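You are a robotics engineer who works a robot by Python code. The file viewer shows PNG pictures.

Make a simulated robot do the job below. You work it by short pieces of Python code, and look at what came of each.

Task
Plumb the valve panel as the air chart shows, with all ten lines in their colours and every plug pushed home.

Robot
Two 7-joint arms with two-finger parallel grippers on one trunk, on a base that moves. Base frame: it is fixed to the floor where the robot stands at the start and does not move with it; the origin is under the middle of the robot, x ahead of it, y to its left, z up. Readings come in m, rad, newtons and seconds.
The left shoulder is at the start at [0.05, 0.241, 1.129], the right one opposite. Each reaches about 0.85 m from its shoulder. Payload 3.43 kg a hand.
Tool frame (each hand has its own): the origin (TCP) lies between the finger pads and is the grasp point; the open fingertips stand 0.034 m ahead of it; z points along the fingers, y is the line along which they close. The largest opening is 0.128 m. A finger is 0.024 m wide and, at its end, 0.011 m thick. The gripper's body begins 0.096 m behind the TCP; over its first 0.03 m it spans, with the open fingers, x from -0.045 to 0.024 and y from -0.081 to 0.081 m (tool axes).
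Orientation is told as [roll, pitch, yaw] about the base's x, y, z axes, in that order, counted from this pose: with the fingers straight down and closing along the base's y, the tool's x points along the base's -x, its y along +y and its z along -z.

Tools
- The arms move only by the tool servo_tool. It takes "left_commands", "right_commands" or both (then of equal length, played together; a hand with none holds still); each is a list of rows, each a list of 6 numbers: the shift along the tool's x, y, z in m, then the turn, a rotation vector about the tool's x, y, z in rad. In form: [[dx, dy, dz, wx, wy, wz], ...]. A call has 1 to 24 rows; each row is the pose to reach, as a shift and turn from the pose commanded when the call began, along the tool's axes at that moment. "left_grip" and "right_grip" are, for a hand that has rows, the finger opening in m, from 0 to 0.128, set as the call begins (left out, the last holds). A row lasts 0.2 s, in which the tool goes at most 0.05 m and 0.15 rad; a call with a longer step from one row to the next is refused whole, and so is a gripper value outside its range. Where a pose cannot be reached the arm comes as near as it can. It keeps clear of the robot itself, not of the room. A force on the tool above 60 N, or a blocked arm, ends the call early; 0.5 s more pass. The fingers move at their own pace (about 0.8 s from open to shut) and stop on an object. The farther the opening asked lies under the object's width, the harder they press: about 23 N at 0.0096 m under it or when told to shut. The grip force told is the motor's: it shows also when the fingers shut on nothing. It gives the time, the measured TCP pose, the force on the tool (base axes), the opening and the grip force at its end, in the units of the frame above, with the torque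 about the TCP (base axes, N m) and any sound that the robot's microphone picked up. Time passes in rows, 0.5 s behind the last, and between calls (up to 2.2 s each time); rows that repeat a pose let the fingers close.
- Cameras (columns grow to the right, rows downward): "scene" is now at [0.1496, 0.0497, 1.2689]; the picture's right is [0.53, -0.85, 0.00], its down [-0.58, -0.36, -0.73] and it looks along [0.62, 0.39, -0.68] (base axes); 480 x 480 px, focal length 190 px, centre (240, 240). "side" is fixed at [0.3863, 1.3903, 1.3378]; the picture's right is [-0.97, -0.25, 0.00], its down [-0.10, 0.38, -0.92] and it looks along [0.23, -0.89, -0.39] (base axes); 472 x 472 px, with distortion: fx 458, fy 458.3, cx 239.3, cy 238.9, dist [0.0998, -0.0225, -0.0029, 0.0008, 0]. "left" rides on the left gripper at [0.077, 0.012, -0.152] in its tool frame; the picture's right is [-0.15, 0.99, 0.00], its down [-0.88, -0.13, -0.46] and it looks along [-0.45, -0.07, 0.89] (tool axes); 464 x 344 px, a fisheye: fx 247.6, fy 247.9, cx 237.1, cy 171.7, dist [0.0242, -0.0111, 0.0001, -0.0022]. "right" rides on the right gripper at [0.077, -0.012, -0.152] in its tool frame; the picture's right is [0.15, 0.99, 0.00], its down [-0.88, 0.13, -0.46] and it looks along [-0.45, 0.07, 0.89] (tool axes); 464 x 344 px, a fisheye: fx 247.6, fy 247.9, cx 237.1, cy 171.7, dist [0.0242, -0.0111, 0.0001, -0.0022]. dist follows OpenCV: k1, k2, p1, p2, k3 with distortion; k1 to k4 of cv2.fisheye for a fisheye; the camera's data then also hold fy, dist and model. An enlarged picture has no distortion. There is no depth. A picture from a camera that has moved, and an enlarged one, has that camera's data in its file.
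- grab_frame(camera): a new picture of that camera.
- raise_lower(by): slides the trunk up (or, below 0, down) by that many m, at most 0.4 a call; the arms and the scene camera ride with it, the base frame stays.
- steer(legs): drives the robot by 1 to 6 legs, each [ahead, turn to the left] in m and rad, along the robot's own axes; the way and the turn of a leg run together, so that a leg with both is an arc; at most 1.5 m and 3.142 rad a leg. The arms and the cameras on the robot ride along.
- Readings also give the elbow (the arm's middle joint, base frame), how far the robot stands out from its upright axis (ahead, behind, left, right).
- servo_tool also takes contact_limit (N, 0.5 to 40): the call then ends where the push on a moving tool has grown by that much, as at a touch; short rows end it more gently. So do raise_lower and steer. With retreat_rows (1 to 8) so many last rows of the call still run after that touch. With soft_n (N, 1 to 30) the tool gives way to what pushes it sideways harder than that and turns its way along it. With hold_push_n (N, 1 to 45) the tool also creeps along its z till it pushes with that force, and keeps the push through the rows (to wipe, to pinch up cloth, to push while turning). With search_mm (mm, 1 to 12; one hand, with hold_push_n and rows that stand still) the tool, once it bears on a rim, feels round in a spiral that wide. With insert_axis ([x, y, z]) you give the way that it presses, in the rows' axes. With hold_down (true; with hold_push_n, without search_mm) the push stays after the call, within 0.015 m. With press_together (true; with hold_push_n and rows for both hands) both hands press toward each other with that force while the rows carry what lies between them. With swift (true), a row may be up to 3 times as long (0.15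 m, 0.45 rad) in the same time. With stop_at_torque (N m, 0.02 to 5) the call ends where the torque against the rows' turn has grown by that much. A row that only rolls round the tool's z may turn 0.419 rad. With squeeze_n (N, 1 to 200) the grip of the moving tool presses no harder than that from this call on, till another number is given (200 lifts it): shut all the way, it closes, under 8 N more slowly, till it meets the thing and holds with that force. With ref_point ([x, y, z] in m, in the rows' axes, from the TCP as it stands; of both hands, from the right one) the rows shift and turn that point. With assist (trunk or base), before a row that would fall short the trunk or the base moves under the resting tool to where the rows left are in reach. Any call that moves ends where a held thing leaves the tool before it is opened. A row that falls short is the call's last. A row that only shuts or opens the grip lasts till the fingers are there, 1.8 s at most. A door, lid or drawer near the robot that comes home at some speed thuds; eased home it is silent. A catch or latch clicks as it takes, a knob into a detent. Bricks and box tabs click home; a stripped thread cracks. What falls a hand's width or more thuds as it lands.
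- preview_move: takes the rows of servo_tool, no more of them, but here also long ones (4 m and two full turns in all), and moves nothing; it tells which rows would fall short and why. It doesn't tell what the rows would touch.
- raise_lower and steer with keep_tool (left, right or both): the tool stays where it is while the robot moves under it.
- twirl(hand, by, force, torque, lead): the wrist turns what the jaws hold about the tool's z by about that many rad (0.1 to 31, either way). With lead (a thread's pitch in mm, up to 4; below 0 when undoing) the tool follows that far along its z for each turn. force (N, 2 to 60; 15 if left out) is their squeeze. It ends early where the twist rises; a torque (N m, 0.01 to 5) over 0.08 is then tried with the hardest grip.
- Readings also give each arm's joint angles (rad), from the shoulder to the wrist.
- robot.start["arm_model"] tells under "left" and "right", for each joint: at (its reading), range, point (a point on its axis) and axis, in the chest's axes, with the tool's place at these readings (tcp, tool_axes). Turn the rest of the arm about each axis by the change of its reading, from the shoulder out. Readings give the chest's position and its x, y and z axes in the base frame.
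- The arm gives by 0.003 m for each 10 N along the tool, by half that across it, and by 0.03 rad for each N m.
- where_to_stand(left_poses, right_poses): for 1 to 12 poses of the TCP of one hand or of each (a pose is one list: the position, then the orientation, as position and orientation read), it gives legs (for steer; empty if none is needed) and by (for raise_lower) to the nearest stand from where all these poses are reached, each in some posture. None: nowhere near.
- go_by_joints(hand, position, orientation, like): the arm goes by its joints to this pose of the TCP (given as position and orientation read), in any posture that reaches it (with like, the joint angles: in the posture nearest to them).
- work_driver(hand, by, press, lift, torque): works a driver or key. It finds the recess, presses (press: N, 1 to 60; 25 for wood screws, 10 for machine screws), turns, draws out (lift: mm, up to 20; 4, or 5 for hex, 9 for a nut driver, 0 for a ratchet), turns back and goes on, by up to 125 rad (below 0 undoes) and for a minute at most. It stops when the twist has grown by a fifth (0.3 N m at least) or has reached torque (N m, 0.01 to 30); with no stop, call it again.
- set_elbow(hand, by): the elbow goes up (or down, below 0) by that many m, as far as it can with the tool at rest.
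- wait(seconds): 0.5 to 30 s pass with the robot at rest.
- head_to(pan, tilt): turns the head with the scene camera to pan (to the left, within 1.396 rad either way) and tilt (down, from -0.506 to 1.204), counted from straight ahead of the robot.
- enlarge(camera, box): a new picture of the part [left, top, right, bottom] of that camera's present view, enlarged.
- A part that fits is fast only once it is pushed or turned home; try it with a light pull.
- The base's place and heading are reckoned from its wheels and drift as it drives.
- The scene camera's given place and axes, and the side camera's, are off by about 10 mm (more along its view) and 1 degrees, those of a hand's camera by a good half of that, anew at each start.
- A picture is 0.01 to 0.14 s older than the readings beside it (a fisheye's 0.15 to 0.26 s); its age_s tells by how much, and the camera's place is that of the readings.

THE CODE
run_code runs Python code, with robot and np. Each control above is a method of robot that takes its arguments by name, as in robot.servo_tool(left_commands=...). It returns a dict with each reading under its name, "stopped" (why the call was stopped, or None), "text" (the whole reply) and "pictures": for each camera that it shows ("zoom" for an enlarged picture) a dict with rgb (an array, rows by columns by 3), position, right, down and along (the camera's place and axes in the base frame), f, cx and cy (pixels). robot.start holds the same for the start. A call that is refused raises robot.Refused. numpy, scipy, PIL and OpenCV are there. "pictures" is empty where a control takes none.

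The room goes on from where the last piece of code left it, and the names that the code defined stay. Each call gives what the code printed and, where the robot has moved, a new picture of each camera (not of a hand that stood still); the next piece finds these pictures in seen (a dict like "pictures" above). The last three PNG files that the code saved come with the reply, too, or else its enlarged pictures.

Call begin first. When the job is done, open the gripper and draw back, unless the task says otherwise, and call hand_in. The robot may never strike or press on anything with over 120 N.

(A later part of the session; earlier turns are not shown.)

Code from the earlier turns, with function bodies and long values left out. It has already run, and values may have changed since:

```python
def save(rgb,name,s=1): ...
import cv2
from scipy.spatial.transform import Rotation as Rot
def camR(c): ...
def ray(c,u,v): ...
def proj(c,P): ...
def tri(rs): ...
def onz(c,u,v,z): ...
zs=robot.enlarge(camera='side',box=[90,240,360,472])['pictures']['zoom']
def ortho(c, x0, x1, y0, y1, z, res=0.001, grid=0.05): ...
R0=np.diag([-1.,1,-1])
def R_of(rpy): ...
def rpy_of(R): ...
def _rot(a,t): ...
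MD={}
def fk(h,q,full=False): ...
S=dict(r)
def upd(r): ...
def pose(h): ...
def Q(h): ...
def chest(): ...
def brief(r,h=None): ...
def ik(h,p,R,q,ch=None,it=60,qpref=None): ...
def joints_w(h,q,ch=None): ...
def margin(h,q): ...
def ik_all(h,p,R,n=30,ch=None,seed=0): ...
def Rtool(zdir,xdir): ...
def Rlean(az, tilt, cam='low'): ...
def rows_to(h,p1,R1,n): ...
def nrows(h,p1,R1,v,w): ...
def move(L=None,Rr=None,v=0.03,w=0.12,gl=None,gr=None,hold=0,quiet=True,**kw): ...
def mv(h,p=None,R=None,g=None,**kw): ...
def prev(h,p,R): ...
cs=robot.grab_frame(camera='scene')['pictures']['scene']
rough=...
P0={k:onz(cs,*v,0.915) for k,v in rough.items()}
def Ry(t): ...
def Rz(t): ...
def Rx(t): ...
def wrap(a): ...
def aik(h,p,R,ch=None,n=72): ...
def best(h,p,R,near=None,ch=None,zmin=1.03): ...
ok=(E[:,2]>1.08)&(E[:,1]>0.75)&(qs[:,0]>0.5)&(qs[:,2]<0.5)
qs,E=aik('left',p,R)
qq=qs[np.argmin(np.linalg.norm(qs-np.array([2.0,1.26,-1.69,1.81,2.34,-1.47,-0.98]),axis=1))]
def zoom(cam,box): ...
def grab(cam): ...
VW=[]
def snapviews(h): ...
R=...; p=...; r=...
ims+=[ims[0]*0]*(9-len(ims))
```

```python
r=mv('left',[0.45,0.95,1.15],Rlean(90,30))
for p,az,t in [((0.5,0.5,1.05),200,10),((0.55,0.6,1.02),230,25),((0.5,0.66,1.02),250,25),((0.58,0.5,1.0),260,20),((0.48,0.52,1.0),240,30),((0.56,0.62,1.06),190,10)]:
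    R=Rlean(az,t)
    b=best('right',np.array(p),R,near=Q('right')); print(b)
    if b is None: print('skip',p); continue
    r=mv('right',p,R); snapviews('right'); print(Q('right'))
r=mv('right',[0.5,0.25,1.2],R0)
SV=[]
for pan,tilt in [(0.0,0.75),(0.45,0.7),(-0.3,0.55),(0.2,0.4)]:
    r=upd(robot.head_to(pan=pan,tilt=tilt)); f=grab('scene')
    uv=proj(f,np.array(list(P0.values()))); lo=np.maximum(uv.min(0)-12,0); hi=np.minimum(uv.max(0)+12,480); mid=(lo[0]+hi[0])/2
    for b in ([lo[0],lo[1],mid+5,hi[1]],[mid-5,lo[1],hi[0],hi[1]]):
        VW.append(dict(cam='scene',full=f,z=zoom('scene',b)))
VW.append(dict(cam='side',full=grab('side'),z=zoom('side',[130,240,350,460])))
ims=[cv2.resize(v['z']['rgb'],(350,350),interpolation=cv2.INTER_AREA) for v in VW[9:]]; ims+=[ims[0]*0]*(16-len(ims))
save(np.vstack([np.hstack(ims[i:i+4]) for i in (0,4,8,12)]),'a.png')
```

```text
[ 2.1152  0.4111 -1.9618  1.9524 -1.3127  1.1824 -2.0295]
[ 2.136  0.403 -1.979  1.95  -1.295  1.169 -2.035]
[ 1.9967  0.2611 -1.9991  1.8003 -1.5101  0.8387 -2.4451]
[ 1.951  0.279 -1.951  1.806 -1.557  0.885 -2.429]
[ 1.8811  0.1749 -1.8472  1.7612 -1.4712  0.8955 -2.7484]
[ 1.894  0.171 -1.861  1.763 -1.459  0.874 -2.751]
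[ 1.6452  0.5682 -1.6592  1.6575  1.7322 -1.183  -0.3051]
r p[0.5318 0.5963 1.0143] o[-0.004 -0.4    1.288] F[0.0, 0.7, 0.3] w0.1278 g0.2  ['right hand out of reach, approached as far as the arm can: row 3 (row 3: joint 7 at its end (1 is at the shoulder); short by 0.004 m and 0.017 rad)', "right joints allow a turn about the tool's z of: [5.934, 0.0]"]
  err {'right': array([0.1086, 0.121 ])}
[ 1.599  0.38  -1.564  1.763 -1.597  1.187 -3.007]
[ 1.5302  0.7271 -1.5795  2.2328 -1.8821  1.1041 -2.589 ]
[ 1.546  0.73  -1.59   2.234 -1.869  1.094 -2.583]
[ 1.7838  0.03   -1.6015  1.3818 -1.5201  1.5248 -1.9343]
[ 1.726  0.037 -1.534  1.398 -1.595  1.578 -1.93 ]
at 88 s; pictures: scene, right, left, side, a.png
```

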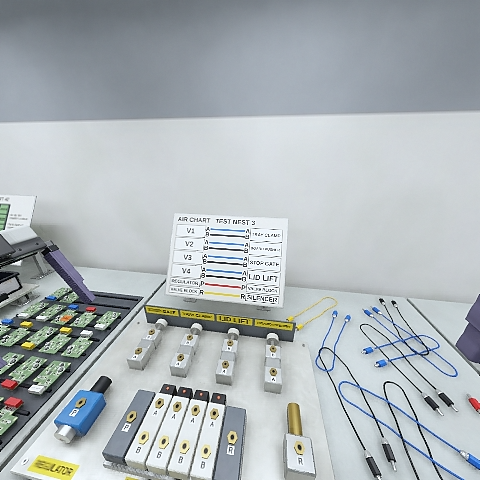

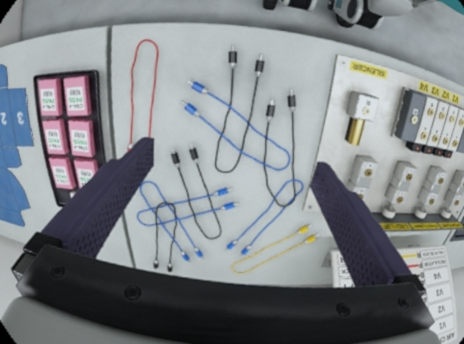

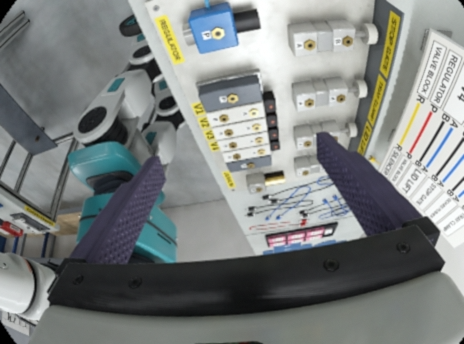

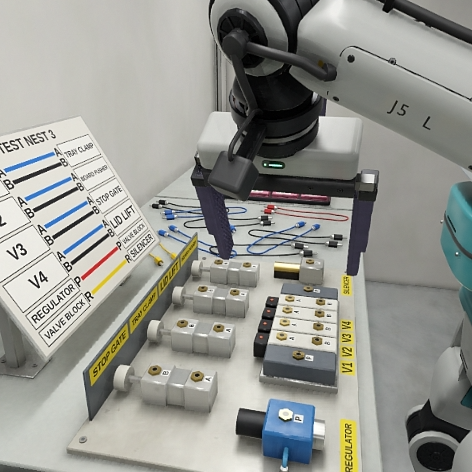

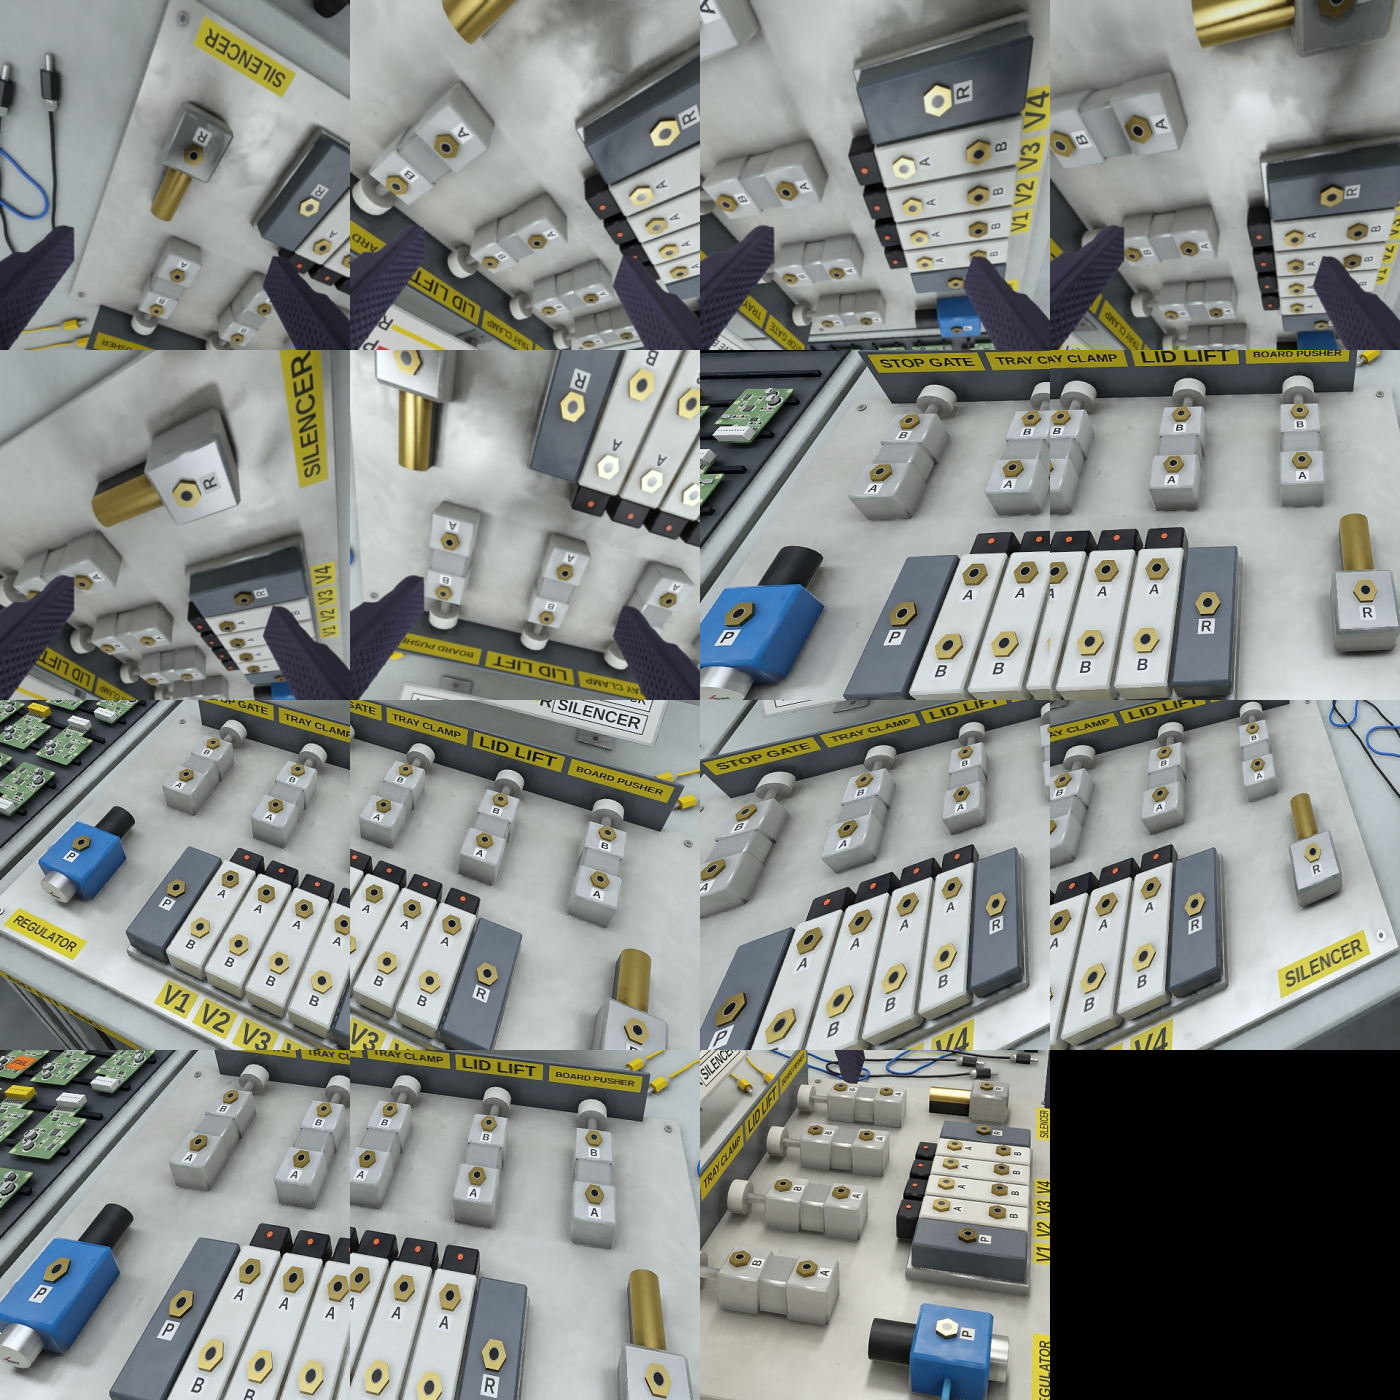

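```python
from scipy.optimize import least_squares
man={'P':[(0,113,240),(7,234,170),(8,138,174),(1,213,383)],'V1A':[(0,187,281),(4,200,74),(7,198,232),(8,224,194)],'R':[(4,255,332),(8,328,369),(5,112,143),(6,188,142)],'silR':[(5,182,314),(6,90,261),(4,299,405)],'bpA':[(5,380,242),(6,235,324),(3,135,410)],'regP':[(1,172,239),(7,404,104)],'stopA':[(1,392,262),(2,242,225),(8,373,53)]}
A=[];B=[]
for k,l in man.items():
    p,e=tri([ray(VW[i]['z'],u,v) for i,u,v in l]); print(k,p,np.round(e,4),p-P0[k]); A.append(np.r_[P0[k][:2],1]);B.append(p)
Maf=np.linalg.lstsq(np.array(A),np.array(B),rcond=None)[0]
P1={k:np.r_[P0[k][:2],1]@Maf for k in P0}
def patch(c,P,half=0.018,res=0.00025):
    g=np.arange(-half,half+1e-9,res); X,Y=np.meshgrid(-g,-g,indexing='ij')
    W=np.c_[P[0]+X.ravel(),P[1]+Y.ravel(),np.full(X.size,P[2])]
    uv=proj(c,W).reshape(X.shape+(2,)).astype('float32')
    return cv2.remap(np.ascontiguousarray(c['rgb']),uv[...,0],uv[...,1],cv2.INTER_CUBIC),W.reshape(X.shape+(3,))
def find_hole(c,P,srch=0.009):
    uv=proj(c,P)[0]; H,W_=c['rgb'].shape[:2]
    if not(15<uv[0]<W_-15 and 15<uv[1]<H-15) or (P-c['position'])@c['along']<0.03: return None
    im,W=patch(c,P,half=srch+0.009); im=im.astype('float32'); res=0.00025
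    yel=((im[...,0]+im[...,1])/2-im[...,2]); gr=im.mean(2)
    g=np.arange(-32,33)*res; rr=np.hypot(*np.meshgrid(g,g))
    disc=(rr<0.0028).astype('float32'); ring=((rr>0.0048)&(rr<0.0072)).astype('float32'); ring2=((rr>0.0034)&(rr<0.0050)).astype('float32')
    f=lambda a,k: cv2.filter2D(a,-1,k/k.sum())
    sc=f(np.minimum(yel,50),ring)-f(yel,disc); n=len(sc)//2; w=int(srch/res)
    s=sc[n-w:n+w+1,n-w:n+w+1]; i,j=np.unravel_index(s.argmax(),s.shape); i+=n-w; j+=n-w
    s2=f(gr,ring2)-f(gr,disc); t=s2[i-6:i+7,j-6:j+7]; a,b=np.unravel_index(t.argmax(),t.shape)
    if sc[i,j]<20 or t.max()<15 or min(a,b)==0 or max(a,b)==12: return None
    i+=a-6;j+=b-6
    di=(s2[i-1,j]-s2[i+1,j])/(2*(s2[i-1,j]-2*s2[i,j]+s2[i+1,j])); dj=(s2[i,j-1]-s2[i,j+1])/(2*(s2[i,j-1]-2*s2[i,j]+s2[i,j+1]))
    Pw=W[i,j]-np.array([di,dj,0])*res
    return proj(c,Pw)[0],Pw
names=list(P0)
def detect(cams,Pp,srch,cc=lambda v:v['z']):
    O=[]
    for i,v in enumerate(VW):
        if v['cam'] not in cams: continue
        for k in names:
            o=find_hole(cc(v),Pp[k],srch)
            if o is not None: O.append((i,k,o[0]))
    return O
O=detect(['left','right'],P1,0.011); print(len(O))
def corr(c,x):
    d=dict(c); R=camR(c); d['position']=np.array(c['position'])+R@x[:3]; U,_,V=np.linalg.svd(R); R=U@V@Rot.from_rotvec(x[3:6]).as_matrix()
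    d['right'],d['down'],d['along']=R.T; return d
def BA(O,Pp,CAL,cams):
    def unpack(x): return {k:x[3*i:3*i+3] for i,k in enumerate(names)},{c:x[60+6*i:66+6*i] for i,c in enumerate(cams)}
    by={}
    for i,k,uv in O: by.setdefault(i,[]).append((k,uv))
    def res(x,det=False):
        Pp_,C=unpack(x); out=[];D={}
        for i,l in by.items():
            c=corr(VW[i]['z'],C[VW[i]['cam']]); Pw=np.array([Pp_[k] for k,_ in l])
            e=(proj(c,Pw)-np.array([u for _,u in l]))*(((Pw-c['position'])@c['along'])/c['f']*1000)[:,None]
            out.append(e.ravel()*(1 if VW[i]['cam'] in('left','right') else 0.5)); D[i]=e
        if det: return D
        for c in cams: out.append(np.r_[C[c][:3]/0.01,C[c][3:]/0.017]*0.5)
        out.append((x[:60]-x0[:60])*1.0)
        return np.concatenate(out)
    x0=np.r_[np.concatenate([Pp[k] for k in names]),np.concatenate([CAL.get(c,np.zeros(6)) for c in cams])]
    s=least_squares(res,x0,loss='soft_l1',f_scale=0.7,x_scale=0.001)
    return unpack(s.x)+(res(s.x,True),)
P2,CAL,D=BA(O,P1,{},['left','right'])
for k in P2: print(k,P2[k])
print(CAL)
for i in D: print(i,len(D[i]),D[i].mean(0),np.abs(D[i]).max())
```

```text
P [0.4438 0.8236 0.9194] [0.001  0.0025 0.0028 0.0006] [ 0.0117 -0.0268  0.0044]
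V1A [0.4763 0.7831 0.9196] [0.0017 0.0006 0.0026 0.0025] [ 0.0154 -0.0202  0.0046]
R [0.4561 0.6187 0.9184] [0.0006 0.0007 0.0006 0.0014] [ 0.0133 -0.0133  0.0034]
silR [0.4691 0.4992 0.9182] [0.0008 0.0016 0.0008] [ 0.0139 -0.0087  0.0032]
bpA [0.5921 0.5522 0.92  ] [0.0006 0.0006 0.0002] [ 0.0039 -0.01    0.005 ]
regP [0.4427 0.9454 0.9217] [0.0018 0.0018] [ 0.0185 -0.0301  0.0067]
stopA [0.6643 0.7457 0.6486] [0.019  0.007  0.0187] [ 0.0975 -0.1942 -0.2664]
35
regP [0.4571 0.9149 0.8714]
P [0.4444 0.8247 0.8993]
R [0.4327 0.6521 0.9322]
silR [0.4477 0.537  0.9793]
V1A [0.4775 0.7435 0.8977]
V2A [0.4776 0.739  0.8978]
V3A [0.4815 0.7036 0.9087]
V4A [0.4842 0.6651 0.9104]
V1B [0.42   0.7867 0.9441]
V2B [0.422  0.7541 0.9534]
V3B [0.411  0.7247 0.9632]
V4B [0.4105 0.6895 0.9728]
stopA [0.6021 0.8617 0.8281]
stopB [0.7105 0.7686 0.6806]
trayA [0.625  0.7004 0.7759]
trayB [0.7017 0.6663 0.7155]
lidA [0.6253 0.5978 0.8026]
lidB [0.6985 0.5666 0.7446]
bpA [0.6214 0.4991 0.8321]
bpB [0.6955 0.468  0.7732]
{'left': array([ 0.0024, -0.0096,  0.0062, -0.0055, -0.0064, -0.0084]), 'right': array([-0.021 , -0.0125,  0.004 , -0.0492,  0.0855,  0.0028])}
0 2 [-0.0253 -0.1915] 0.5567169090612377
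1 1 [ 0.2022 -0.8756] 0.8756404838838139
2 1 [-0.5578  0.5034] 0.5577949020189518
3 3 [0.4131 0.4429] 0.6948264276730811
4 3 [-0.1024 -0.4456] 1.509187657956836
5 1 [-0.5244 -3.662 ] 3.6620490602142337
6 3 [-0.4088  0.6277] 3.096208930342635
7 6 [-0.6742 -0.654 ] 3.543222827053403
8 3 [0.3077 0.3934] 0.6958931817787626
9 1 [11.2775 -0.2095] 11.27749129065167
10 1 [-0.6144 -0.1985] 0.6144493515409618
11 3 [1.845 0.103] 6.75249382215901
12 4 [-7.2403  3.3677] 15.18389259208143
13 2 [5.1902 1.5406] 9.86454515287382
14 1 [-0.329  -0.5998] 0.5997835546209745
at 88 s; pictures: none, as the robot has not moved
```

```python
man['stopA']=[(1,392,262),(2,242,225)]
A=[];B=[]
for k,l in man.items():
    p,e=tri([ray(VW[i]['z'],u,v) for i,u,v in l]); A.append(np.r_[P0[k][:2],1]);B.append(p)
print(B[-1])
Maf=np.linalg.lstsq(np.array(A),np.array(B),rcond=None)[0]
P1={k:np.r_[P0[k][:2],1]@Maf for k in P0}
O=detect(['left','right'],P1,0.011); print(len(O))
P2,CAL,D=BA(O,P1,{},['left','right'])
O=detect(['left','right'],P2,0.004,lambda v:corr(v['z'],CAL[v['cam']])); print(len(O))
P2,CAL,D=BA(O,P2,CAL,['left','right'])
for k in P2: print(k,P2[k],sum(o[1]==k for o in O))
print(CAL)
for i in D: print(i,len(D[i]),D[i].mean(0),np.abs(D[i]).max())
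```

```text
[0.5813 0.8924 0.8913]
106
125
regP [0.4401 0.947  0.9132] 1
P [0.4427 0.8244 0.9118] 6
R [0.4549 0.6197 0.9125] 11
silR [0.4671 0.4992 0.9128] 6
V1A [0.4755 0.7833 0.9121] 9
V2A [0.4777 0.7439 0.9126] 12
V3A [0.4802 0.7041 0.9126] 11
V4A [0.4823 0.6645 0.9127] 11
V1B [0.4204 0.78   0.9118] 5
V2B [0.4227 0.7404 0.9121] 6
V3B [0.4252 0.7004 0.9118] 6
V4B [0.4275 0.6607 0.9119] 8
stopA [0.578  0.8982 0.8939] 2
stopB [0.6435 0.9038 0.8969] 1
trayA [0.5779 0.7893 0.9117] 10
trayB [0.639  0.7772 0.8988] 0
lidA [0.5847 0.6701 0.9124] 12
lidB [0.6449 0.6614 0.9014] 0
bpA [0.5915 0.5505 0.9129] 8
bpB [0.6508 0.547  0.9039] 0
{'left': array([-0.0009, -0.004 ,  0.0028,  0.0051, -0.0018,  0.0049]), 'right': array([ 0.0026, -0.007 ,  0.011 ,  0.0099,  0.0013, -0.004 ])}
0 12 [0.3571 0.2692] 0.8497253714001755
1 8 [ 0.4633 -0.0238] 0.8169437914163027
2 6 [-0.5229 -0.3264] 0.8476141899584061
3 6 [0.7708 0.4086] 1.0405829306958536
4 11 [-0.2951  0.0768] 0.6361457694745242
5 3 [-0.157  -0.5676] 0.8974093434886019
6 8 [-0.3853  0.1785] 0.7766019771898681
7 11 [-0.0769 -0.4921] 1.0932621516483823
8 12 [-0.0712  0.0194] 0.6969840897348022
9 5 [-0.4354  0.147 ] 0.9963478269518957
10 8 [ 0.7358 -0.5861] 1.529482099231663
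11 11 [-0.5036 -0.0451] 0.8494919905405599
12 11 [0.1438 1.0614] 1.590172419471817
13 7 [-0.4007 -0.9758] 1.4132633822837735
14 6 [0.737  0.2096] 1.364905888224922
at 88 s; pictures: none, as the robot has not moved
```

```python
ex=(P2['V4A']-P2['V4B']); ex[2]=0; ex/=np.linalg.norm(ex)
P2['stopA']=2*P2['trayA']-P2['lidA']
for k in ('stop','tray','lid','bp'): P2[k+'B']=P2[k+'A']+ex*0.058
for k in P2: P2[k][2]=0.9123
O=detect(['left','right'],P2,0.009,lambda v:corr(v['z'],CAL[v['cam']])); print(len(O))
P2,CAL,D=BA(O,P2,CAL,['left','right'])
# seed scene/side
CAL['scene']=np.zeros(6);CAL['side']=np.zeros(6)
from scipy.optimize import least_squares
x=least_squares(lambda x:np.r_[np.concatenate([proj(corr(cs,x),P2[k])[0]-rough[k] for k in names]),x[:3]/0.01,x[3:]/0.017],np.zeros(6),x_scale=0.01).x; CAL['scene']=x; print(x)
sd={'regP':(511,547),'P':(546,394),'V1B':(596,356),'V1A':(503,345),'silR':(577,149),'stopA':(280,448),'bpA':(411,156),'stopB':(169,432),'bpB':(336,150)}
x=least_squares(lambda x:np.r_[np.concatenate([proj(corr(zs,x),P2[k])[0]-np.array(sd[k])/1.5 for k in sd]),x[:3]/0.02,x[3:]/0.017],np.zeros(6),x_scale=0.01).x; CAL['side']=x; print(x)
O=detect(['left','right','scene','side'],P2,0.005,lambda v:corr(v['z'],CAL[v['cam']])); print(len(O))
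P2,CAL,D=BA(O,P2,CAL,['left','right','scene','side'])
for k in P2: print(k,P2[k],sum(o[1]==k for o in O))
print(CAL)
for i in D: print(i,VW[i]['cam'],len(D[i]),D[i].mean(0),np.abs(D[i]).max())
```

```text
148
[ 0.0033 -0.0013  0.0231  0.0025  0.0168 -0.0019]
[ 0.0081  0.0033 -0.0024  0.0042 -0.0104 -0.0046]
262
regP [0.4398 0.9465 0.9132] 5
P [0.4425 0.8244 0.9127] 11
R [0.4548 0.6192 0.9129] 17
silR [0.467  0.4984 0.9131] 11
V1A [0.4753 0.7832 0.9129] 14
V2A [0.4775 0.7436 0.9132] 18
V3A [0.48   0.7037 0.9131] 19
V4A [0.4823 0.664  0.9132] 17
V1B [0.4202 0.78   0.9127] 10
V2B [0.4225 0.7401 0.9127] 11
V3B [0.425  0.7001 0.9125] 14
V4B [0.4274 0.6603 0.9124] 14
stopA [0.5707 0.9094 0.9138] 7
stopB [0.6325 0.913  0.9139] 6
trayA [0.5778 0.7894 0.9129] 17
trayB [0.6399 0.7932 0.9131] 15
lidA [0.5848 0.6699 0.9133] 18
lidB [0.6467 0.6735 0.9134] 15
bpA [0.5917 0.5502 0.9138] 13
bpB [0.6535 0.5539 0.9136] 10
{'left': array([-0.0005, -0.0025,  0.0021,  0.0076, -0.0033,  0.0044]), 'right': array([ 0.0033, -0.0075,  0.0097,  0.0058, -0.0012, -0.0073]), 'scene': array([ 0.0043, -0.0023,  0.0189,  0.0028,  0.0201,  0.0004]), 'side': array([ 0.0078,  0.004 , -0.0011,  0.0031, -0.0098, -0.0059])}
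0 left 12 [0.436  0.3057] 1.0674514377853606
1 left 8 [ 0.5269 -0.0101] 0.8344189721645708
2 left 8 [-0.5568 -0.4425] 0.7194003094384037
3 left 9 [0.8319 0.4482] 1.1138143955921207
4 left 11 [-0.2947  0.1427] 0.7576531411972383
5 left 3 [-0.0363 -0.3846] 0.7874614944278912
6 left 10 [-0.6011  0.4518] 0.8758463047238586
7 left 14 [-0.078  -0.7691] 1.1553052283836132
8 left 12 [-0.0031  0.0114] 0.4708949579687072
9 right 6 [-0.6928 -0.1149] 1.3009154205879143
10 right 11 [ 0.6338 -0.4113] 1.306108692685702
11 right 13 [-0.4091 -0.0106] 0.7885240852080531
12 right 13 [0.1011 0.9674] 1.3386089596325006
13 right 8 [-0.4831 -1.3451] 1.77138163683349
14 right 8 [0.7184 0.3691] 1.3348440816211788
15 scene 10 [ 0.4795 -0.2248] 0.7260224351532405
16 scene 11 [0.0248 0.0859] 1.0622699050560627
17 scene 13 [ 0.2866 -0.4581] 0.8312734424949841
18 scene 13 [-0.272  -0.3883] 1.6837404362222335
19 scene 15 [-0.066   0.5191] 0.9137178119953895
20 scene 11 [-0.2059  0.7587] 1.2821773216181063
21 scene 12 [ 0.0582 -0.3089] 0.8300152453364665
22 scene 11 [-0.367   0.0522] 1.576725402668715
23 side 20 [0.0061 0.0022] 0.639393164338228
at 88 s; pictures: none, as the robot has not moved
```

```python
PORT={k:v.copy() for k,v in P2.items()}
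def Z(cam,box): return corr(zoom(cam,box),CAL[cam])
def G(cam): return corr(grab(cam),CAL[cam])
def zoomat(cam,P,half,f=None):
    f=f or G(cam); H,W=f['rgb'].shape[:2]; u,v=proj(f,np.array(P,float))[0]
    u=np.clip(u,half,W-half); v=np.clip(v,half,H-half)
    return Z(cam,[u-half,v-half,u+half,v+half])
r=upd(robot.head_to(pan=-0.3,tilt=0.7))
r=mv('right',[0.72,0.25,1.1],Rlean(180,20),hold=2); print(Q('right'))
za=Z('right',[122,0,352,230]); fa=G('right')
r=mv('right',[0.55,0.2,1.1],Rlean(180,0),hold=2); print(Q('right'))
zb=Z('right',[122,0,352,230]); fb=G('right')
save(np.hstack([za['rgb'],zb['rgb']]),'a.png',1.6)
save(ortho(fa,0.35,1.05,-0.05,0.6,0.866,0.0007),'b.png')
```

```text
[ 1.892  0.759 -1.763  1.29  -1.538  1.37  -2.576]
r p[0.5544 0.1975 1.1027] o[-0.005  0.002 -0.001] F[-0.6, 0.6, -0.3] w0.1278 g0.1  ['left_mean force: [0.24, 0.28, 0.17]', 'right_mean force: [-0.51, -0.21, -0.5]', "right joints allow a turn about the tool's z of: [5.585, -0.349]"]
  err {'right': array([0.0057, 0.0055])}
[ 1.986  1.07  -1.752  1.656 -1.361  1.742 -2.527]
at 94 s; pictures: scene, right, side, a.png, b.png
```

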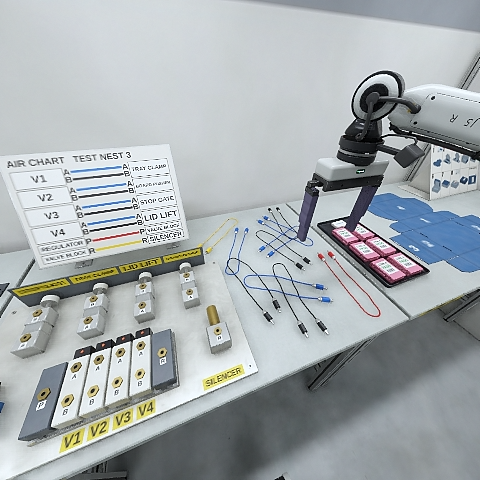

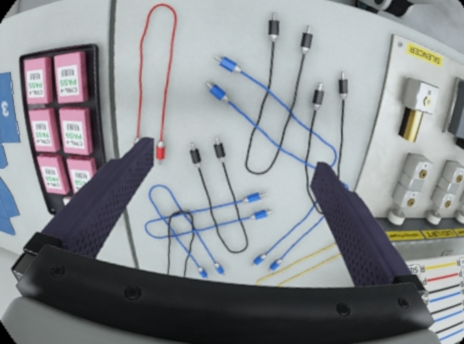

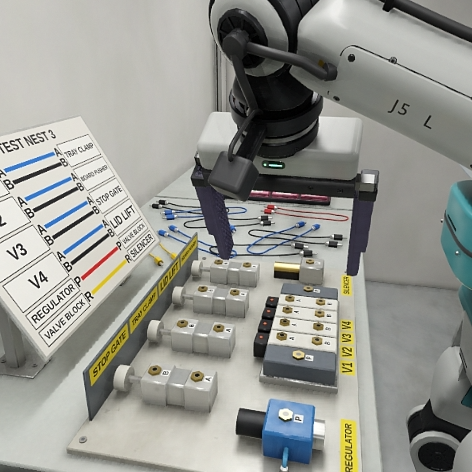

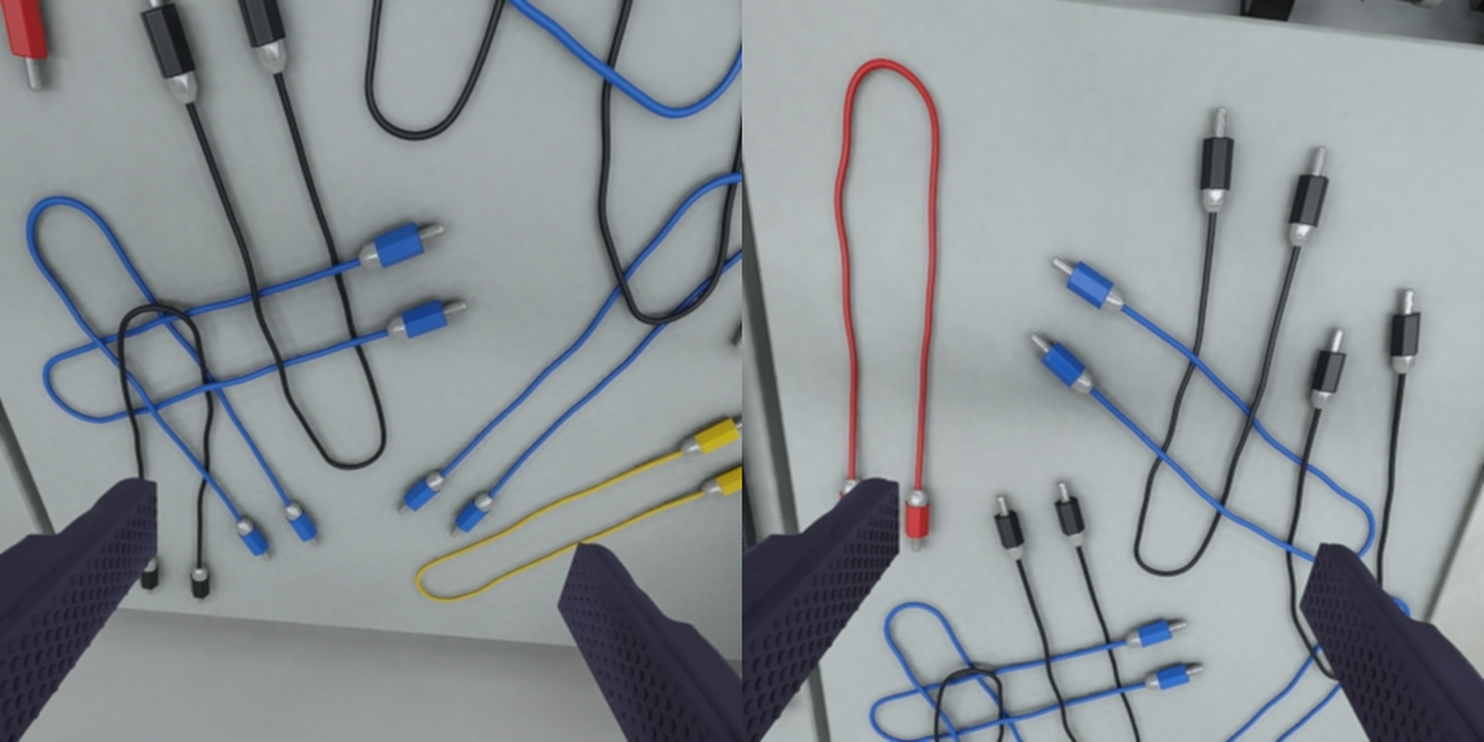

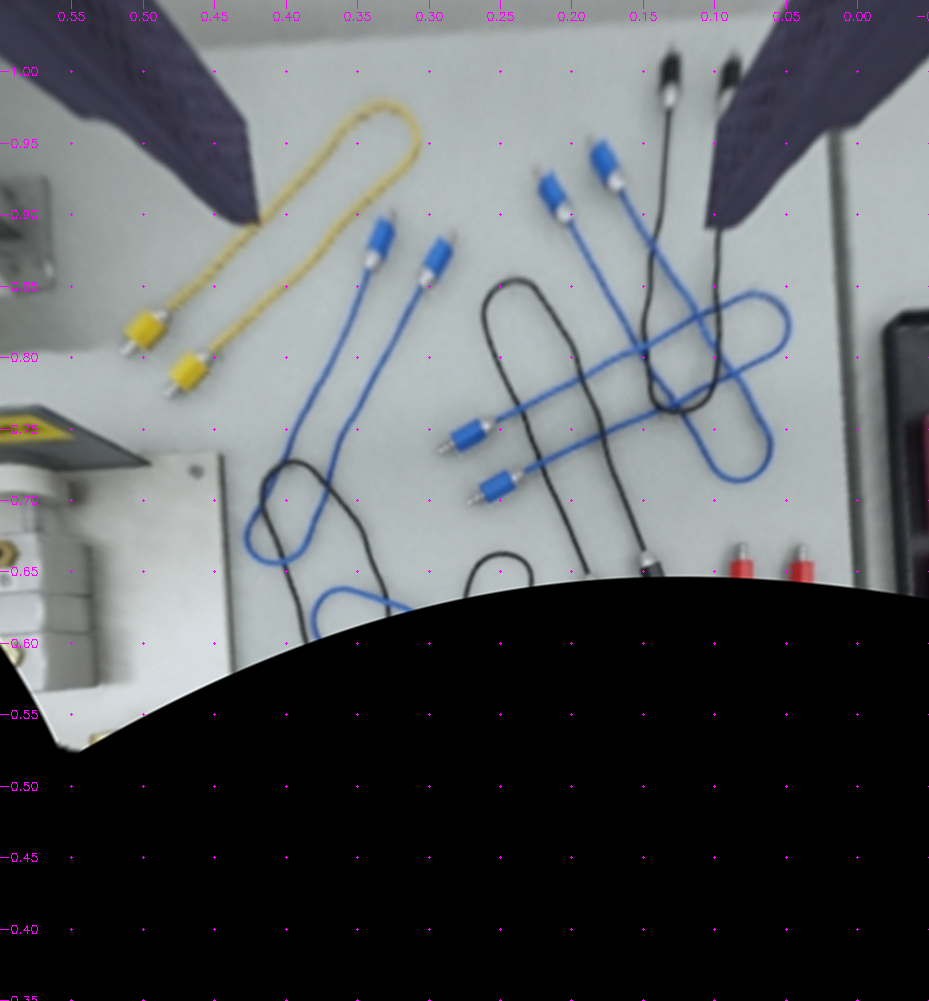

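```python
def T2(a,b): return tri([ray(za,a[0]/1.6,a[1]/1.6),ray(zb,(b[0]-742)/1.6,b[1]/1.6)])
t=T2((443,229),(1187,624)); e=T2((360,261),(1127,640)); print(t,e,np.linalg.norm(t[0]-e[0]))
print(T2((467,305),(1203,667)),T2((389,332),(1146,684)))
print('U',T2((55,200),(912,604)),T2((415,135),(1168,573)))
zp=zoomat('right',[0.43,0.27,0.87],40,fb)
im=ortho(zp,0.39,0.5,0.22,0.33,t[0][2],0.000125,0.01); save(im,'a.png')
cp,cR=chest()
for dx,dz in ((0,0),(0,-0.1),(0.06,0),(0.06,-0.1)):
    for P,az in (((0.83,0.42),125),((0.86,0.455),130),((0.955,0.307),180),((0.915,0.34),135)):
        s=''
        for tl in (0,15,30,45,55):
            R=Rlean(az,tl); b=best('right',np.array([*P,0.866])-R[:,2]*0.03,R,ch=(cp+[dx,0,dz],cR),zmin=0.98)
            s+=' %d:%s'%(tl,'--' if b is None else '%.2f'%margin('right',b))
        print(dx,dz,P,s)
```

```text
(array([0.7015, 0.2749, 0.8581]), [0.0003366865599872445, 0.00033668655998718395]) (array([0.7252, 0.2344, 0.8534]), [0.00043184606772092186, 0.0004318460677210792]) 0.0471069566105495
(array([0.74  , 0.2966, 0.8532]), [0.0004126046186684246, 0.0004126046186684203]) (array([0.7615, 0.2556, 0.855 ]), [3.071089741641071e-06, 3.0710897416477177e-06])
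U (array([0.7181, 0.075 , 0.8555]), [0.0008788939911839766, 0.000878893991183827]) (array([0.6644, 0.2536, 0.8547]), [0.0006027857595960756, 0.0006027857595961091])
0 0 (0.83, 0.42)  0:-- 15:-- 30:-- 45:-- 55:--
0 0 (0.86, 0.455)  0:-- 15:-- 30:-- 45:-- 55:--
0 0 (0.955, 0.307)  0:-- 15:-- 30:-- 45:-- 55:--
0 0 (0.915, 0.34)  0:-- 15:-- 30:-- 45:-- 55:--
0 -0.1 (0.83, 0.42)  0:-- 15:-- 30:-- 45:-- 55:--
0 -0.1 (0.86, 0.455)  0:-- 15:-- 30:-- 45:-- 55:--
0 -0.1 (0.955, 0.307)  0:-- 15:-- 30:-- 45:-- 55:0.38
0 -0.1 (0.915, 0.34)  0:-- 15:-- 30:-- 45:-- 55:--
0.06 0 (0.83, 0.42)  0:-- 15:-- 30:-- 45:-- 55:--
0.06 0 (0.86, 0.455)  0:-- 15:-- 30:-- 45:-- 55:--
0.06 0 (0.955, 0.307)  0:-- 15:-- 30:-- 45:0.62 55:0.80
0.06 0 (0.915, 0.34)  0:-- 15:-- 30:-- 45:-- 55:--
0.06 -0.1 (0.83, 0.42)  0:-- 15:-- 30:-- 45:-- 55:--
0.06 -0.1 (0.86, 0.455)  0:-- 15:-- 30:-- 45:-- 55:--
0.06 -0.1 (0.955, 0.307)  0:-- 15:-- 30:-- 45:0.83 55:0.94
0.06 -0.1 (0.915, 0.34)  0:-- 15:-- 30:-- 45:-- 55:--
at 94 s; pictures: a.png
```

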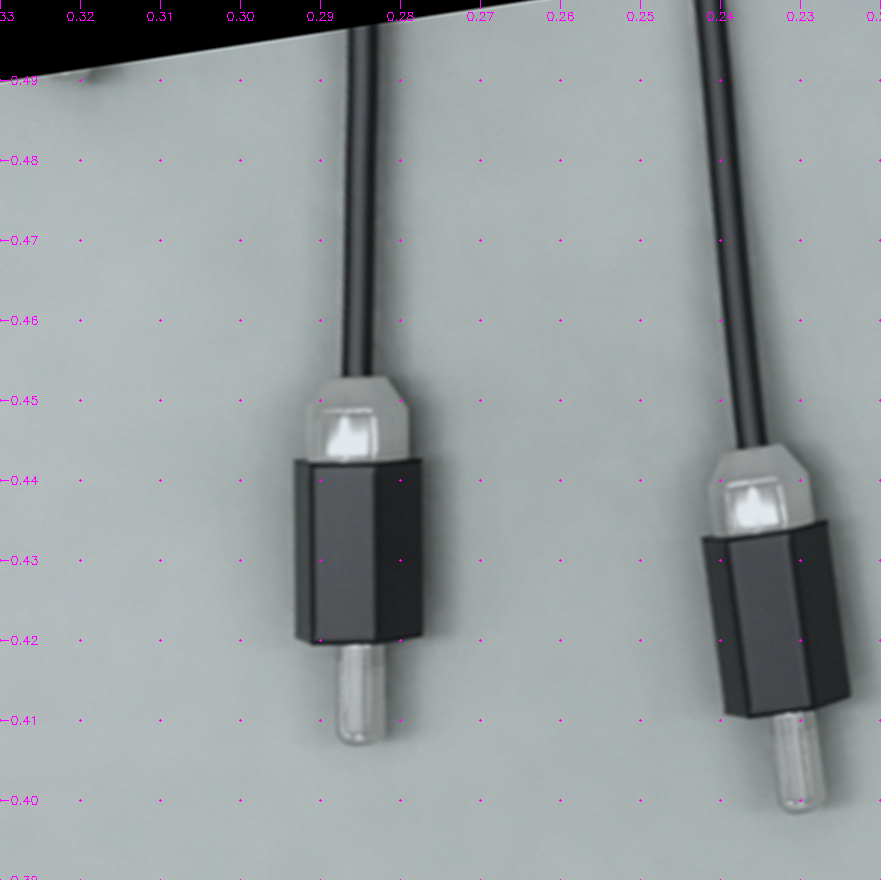

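```python
csc=corr(cs,CAL['scene']); sd0=corr(robot.start['pictures']['side'],CAL['side']); sdn=corr(seen['side'],CAL['side'])
print('chart TR',tri([ray(csc,245,91),ray(sd0,82,116)]))
print('chart BR',tri([ray(csc,242,202),ray(sd0,158,243)]))
print('wall top R',tri([ray(csc,258,210),ray(sd0,197,231)]),'L',tri([ray(csc,85,213),ray(sd0,82,372)]))
for px in [(437,255),(450,290),(440,195),(455,320)]:
    o,d=ray(sdn,*px); print(px,o+d*(0.542-o[1])/d[1])
for px in [(0,392),(240,373),(470,364)]: print('edge',onz(csc,*px,0.851))
cp,cR=chest()
def chat(dx,dh,dz):
    return cp+cR[:,0]*dx+[0,0,dz],cR@Rz(dh)
for dx,dh in ((0.07,0),(0.07,0.2),(0.05,0.35),(0.07,0.35),(0,0.5)):
  for dz in (0,-0.08):
    s=''
    for P,az,tl in (((0.82,0.44),130,0),((0.82,0.44),-50,0),((0.82,0.44),130,20),((0.955,0.307),180,35),((0.83,0.345),155,25),((0.93,0.13),180,45)):
            R=Rlean(az,tl); b=best('right',np.array([*P,0.852])-R[:,2]*0.034,R,ch=chat(dx,dh,dz),zmin=0.98)
            s+=' %s'%('--' if b is None else '%.2f'%margin('right',b))
    print(dx,dh,dz,s)
```

```text
chart TR (array([0.9447, 0.538 , 1.1979]), [0.002350746609086139, 0.0023507466090854374])
chart BR (array([0.7972, 0.5396, 0.9308]), [0.001340140527260867, 0.0013401405272608247])
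wall top R (array([0.7223, 0.4938, 0.9506]), [0.0005986707642648872, 0.0005986707642648528]) L (array([0.699 , 0.9786, 0.9455]), [0.0007833334318905332, 0.0007833334318908255])
(437, 255) [0.2331 0.542  0.9742]
(450, 290) [0.2006 0.542  0.9059]
(440, 195) [0.2466 0.542  1.0882]
(455, 320) [0.1822 0.542  0.8434]
edge [0.3176 0.9386 0.851 ]
edge [0.3507 0.5391 0.851 ]
edge [0.372  0.1088 0.851 ]
0.07 0 0  -- -- -- 0.31 0.81 0.69
0.07 0 -0.08  -- -- 0.40 0.58 0.74 0.88
0.07 0.2 0  0.70 0.70 0.66 0.90 0.79 1.02
0.07 0.2 -0.08  0.60 0.60 0.60 1.02 0.71 1.16
0.05 0.35 0  0.69 0.69 0.66 0.99 0.79 1.05
0.05 0.35 -0.08  0.60 0.60 0.56 1.06 0.67 1.19
0.07 0.35 0  0.70 0.70 0.66 1.12 0.77 1.16
0.07 0.35 -0.08  0.62 0.62 0.54 1.03 0.66 1.19
0 0.5 0  0.68 0.68 0.68 0.80 0.85 0.84
0 0.5 -0.08  0.57 0.57 0.59 0.94 0.72 1.00
at 94 s; pictures: none, as the robot has not moved
```

```python
r=mv('right',[0.55,0.2,1.15],Rlean(180,0))
r=upd(robot.steer(legs=[[0.065,0],[0,0.22]])); brief(r); print(r['robot x, y, heading'],r['stands out'])
r=upd(robot.head_to(pan=-0.1,tilt=0.75))
PORT0={k:v.copy() for k,v in PORT.items()}
def rigid2(A,B):
    a,b=A.mean(0),B.mean(0); H=(A-a)[:,:2].T@(B-b)[:,:2]; th=np.arctan2(H[0,1]-H[1,0],H[0,0]+H[1,1])
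    return Rz(th),b-Rz(th)@a,th
def reloc(cams,srch=0.012,ks=None,apply=True):
    A=[];B=[]
    for c in cams:
        for k in ks or names:
            o=find_hole(c,PORT[k],srch)
            if o is not None: A.append(PORT0[k]);B.append(o[1])
    A=np.array(A);B=np.array(B); ok=np.ones(len(A),bool)
    for it in range(4):
        R_,t_,th=rigid2(A[ok],B[ok]); e=np.linalg.norm(A@R_.T+t_-B,axis=1); ok=e<max(0.0015,2*np.median(e))
    new={k:R_@PORT0[k]+t_ for k in names}
    print('reloc n',ok.sum(),'of',len(A),'th %.4f'%th,'shift',new['V2A']-PORT[ 'V2A'],'res %.4f'%e[ok].mean())
    if apply: PORT.update(new)
f=G('scene'); z1=zoomat('scene',PORT['V1A'],80,f); z2=zoomat('scene',PORT['R'],80,f)
reloc([z1,z2])
save(np.hstack([z1['rgb'],z2['rgb']]),'a.png')
```

```text
l p[0.4164 1.0203 1.1477] o[ 0.005 -0.521 -1.354] F[0.5, -0.8, 0.1] w0.1279 g0.0 | r p[0.6774 0.3133 1.1472] o[ 0.    -0.002  0.228] F[-0.6, 0.5, 0.2] w0.1278 g0.0  
[0.1496, 0.5467, 0.25] [0.501, 0.28, 0.6, 0.564]
reloc n 29 of 29 th 0.0019 shift [ 0.0013 -0.      0.    ] res 0.0004
at 97 s; pictures: scene, right, left, side, a.png
```

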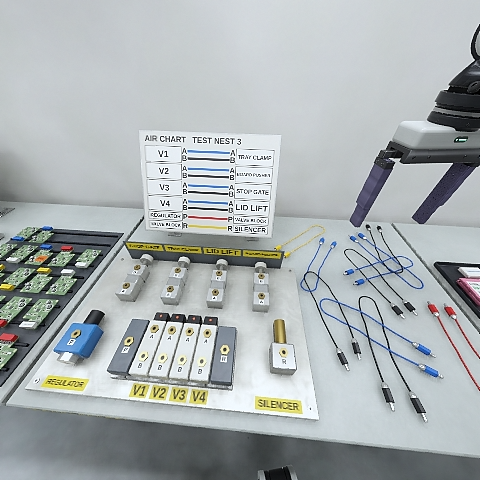

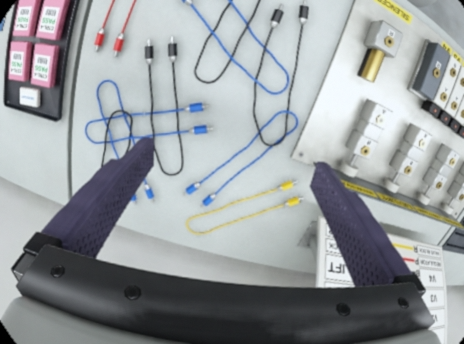

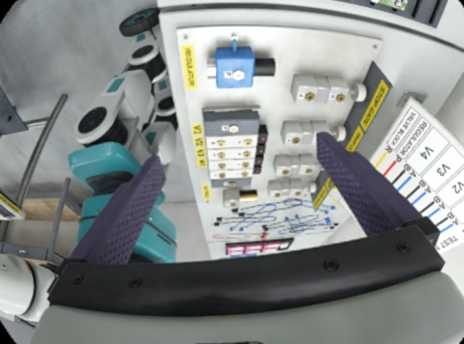

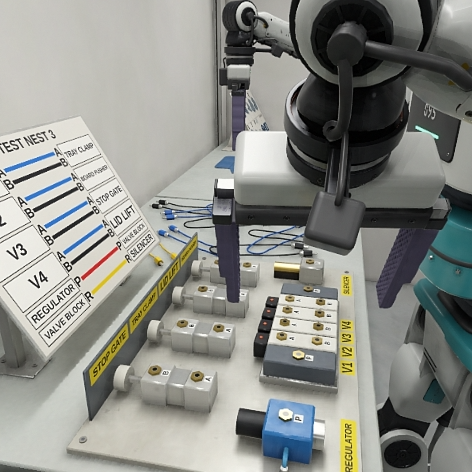

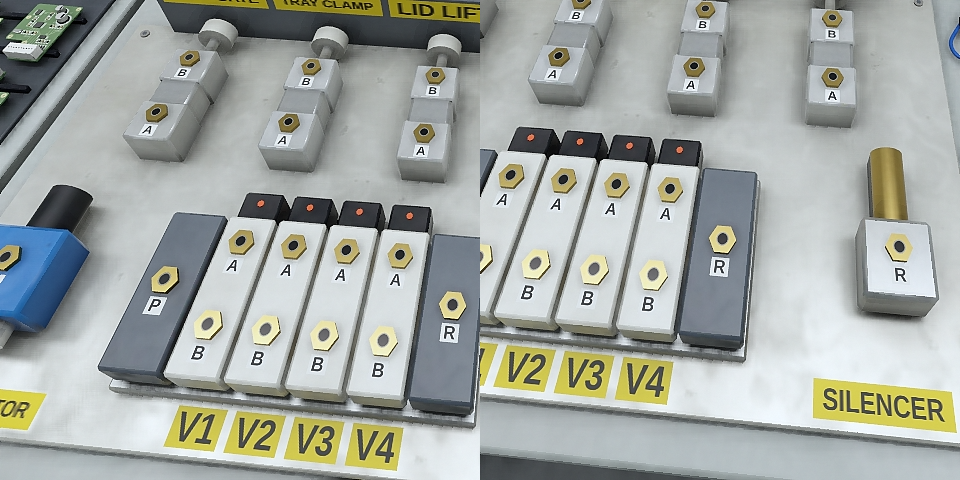

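```python
def Rvert(az): return Rlean(az,0)
r=mv('left',[0.48,0.9,1.12],Rlean(90,30),g=0.04)
print(prev('right',[0.80,0.42,0.98],Rlean(140,0)))
r=mv('right',[0.79,0.41,0.98],Rlean(140,0),g=0.04,hold=2,quiet=False); print(Q('right'))
f=G('right'); z=zoomat('right',[0.82,0.44,0.853],90,f)
save(ortho(z,0.74,0.92,0.35,0.53,0.853,0.00025,0.02),'a.png'); save(z['rgb'],'b.png')
```

```text
every row is in reach
r p[0.7885 0.4094 0.9791] o[ 0.     0.001 -0.701] F[0.0, -0.2, -0.5] w0.0400 g0.0  ['left_mean force: [0.16, -0.1, -0.18]', 'right_mean force: [0.31, 0.0, -0.04]', "right joints allow a turn about the tool's z of: [4.712, -1.222]"]
  err {'right': array([0.0018, 0.003 ])}
[ 1.667  0.63  -1.787  1.114 -1.428  1.463 -1.723]
at 101 s; pictures: scene, right, left, side, a.png, b.png
```

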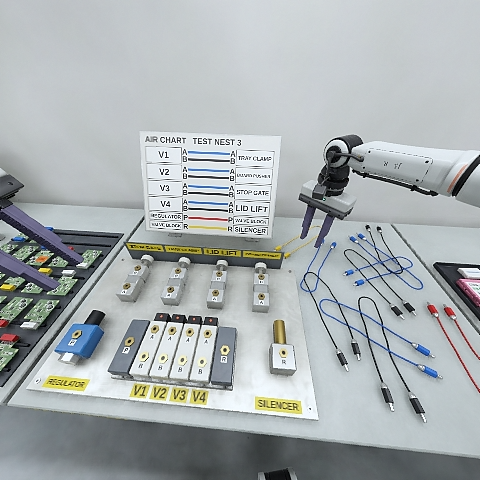

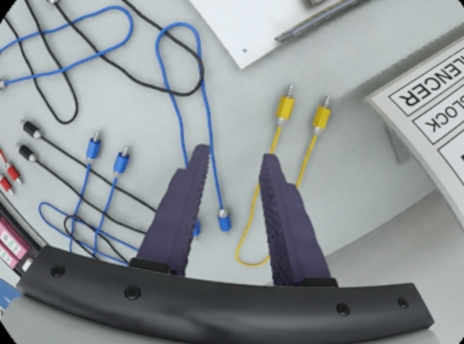

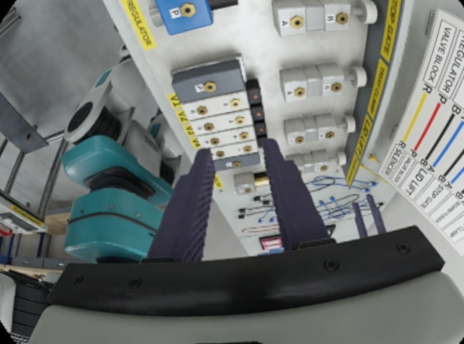

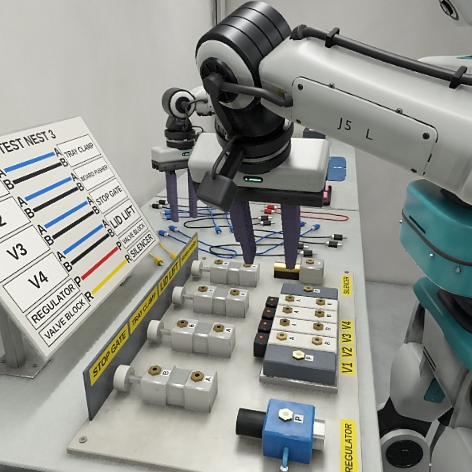

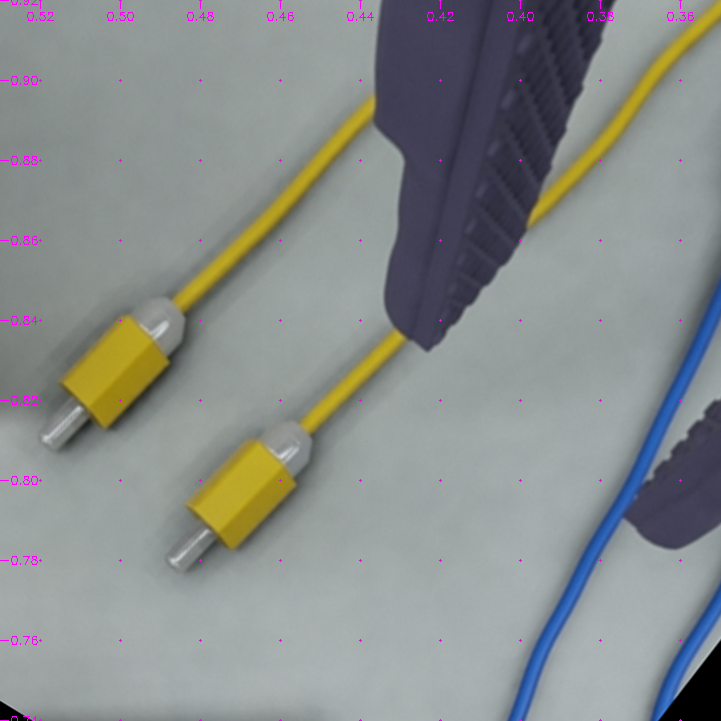

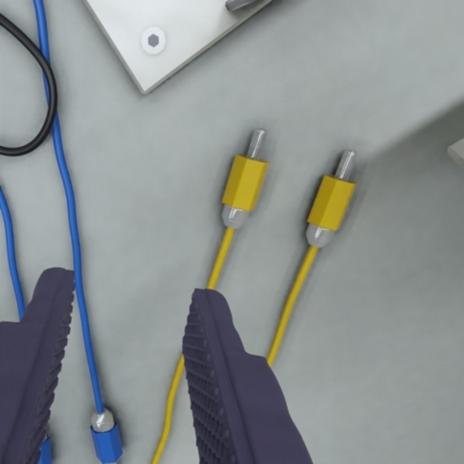

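```python
r=upd(robot.raise_lower(by=-0.05))
gp=np.array([0.8435,0.421]); R=Rlean(132,0)
print(prev('right',[*gp,0.885],R))
r=mv('right',[*gp,0.905],R,g=0.02,hold=1,quiet=False); print(Q('right'),S['chest position'])
r=mv('right',[*gp,0.905],R,hold=1,quiet=False)
z=Z('right',[187,100,287,200]); save(z['rgb'],'a.png')
print(proj(z,np.array([*gp,0.853])))
```

```text
every row is in reach
r p[0.8458 0.4237 0.9034] o[ 0.     0.004 -0.837] F[-1.0, -0.4, -0.1] w0.0198 g0.1  ["right joints allow a turn about the tool's z of: [4.887, -1.047]"]
  err {'right': array([0.0039, 0.0041])}
[ 1.576  0.346 -1.794  0.543 -1.374  1.463 -1.868] [0.1482, 0.545, 1.172]
r p[0.8422 0.4187 0.904 ] o[ 0.003  0.001 -0.836] F[-0.5, 0.3, -0.2] w0.0198 g0.0  ["right joints allow a turn about the tool's z of: [4.887, -1.047]"]
  err {'right': array([0.0028, 0.0036])}
[[222.8658 252.7398]]
at 104 s; pictures: scene, right, left, side, a.png
```

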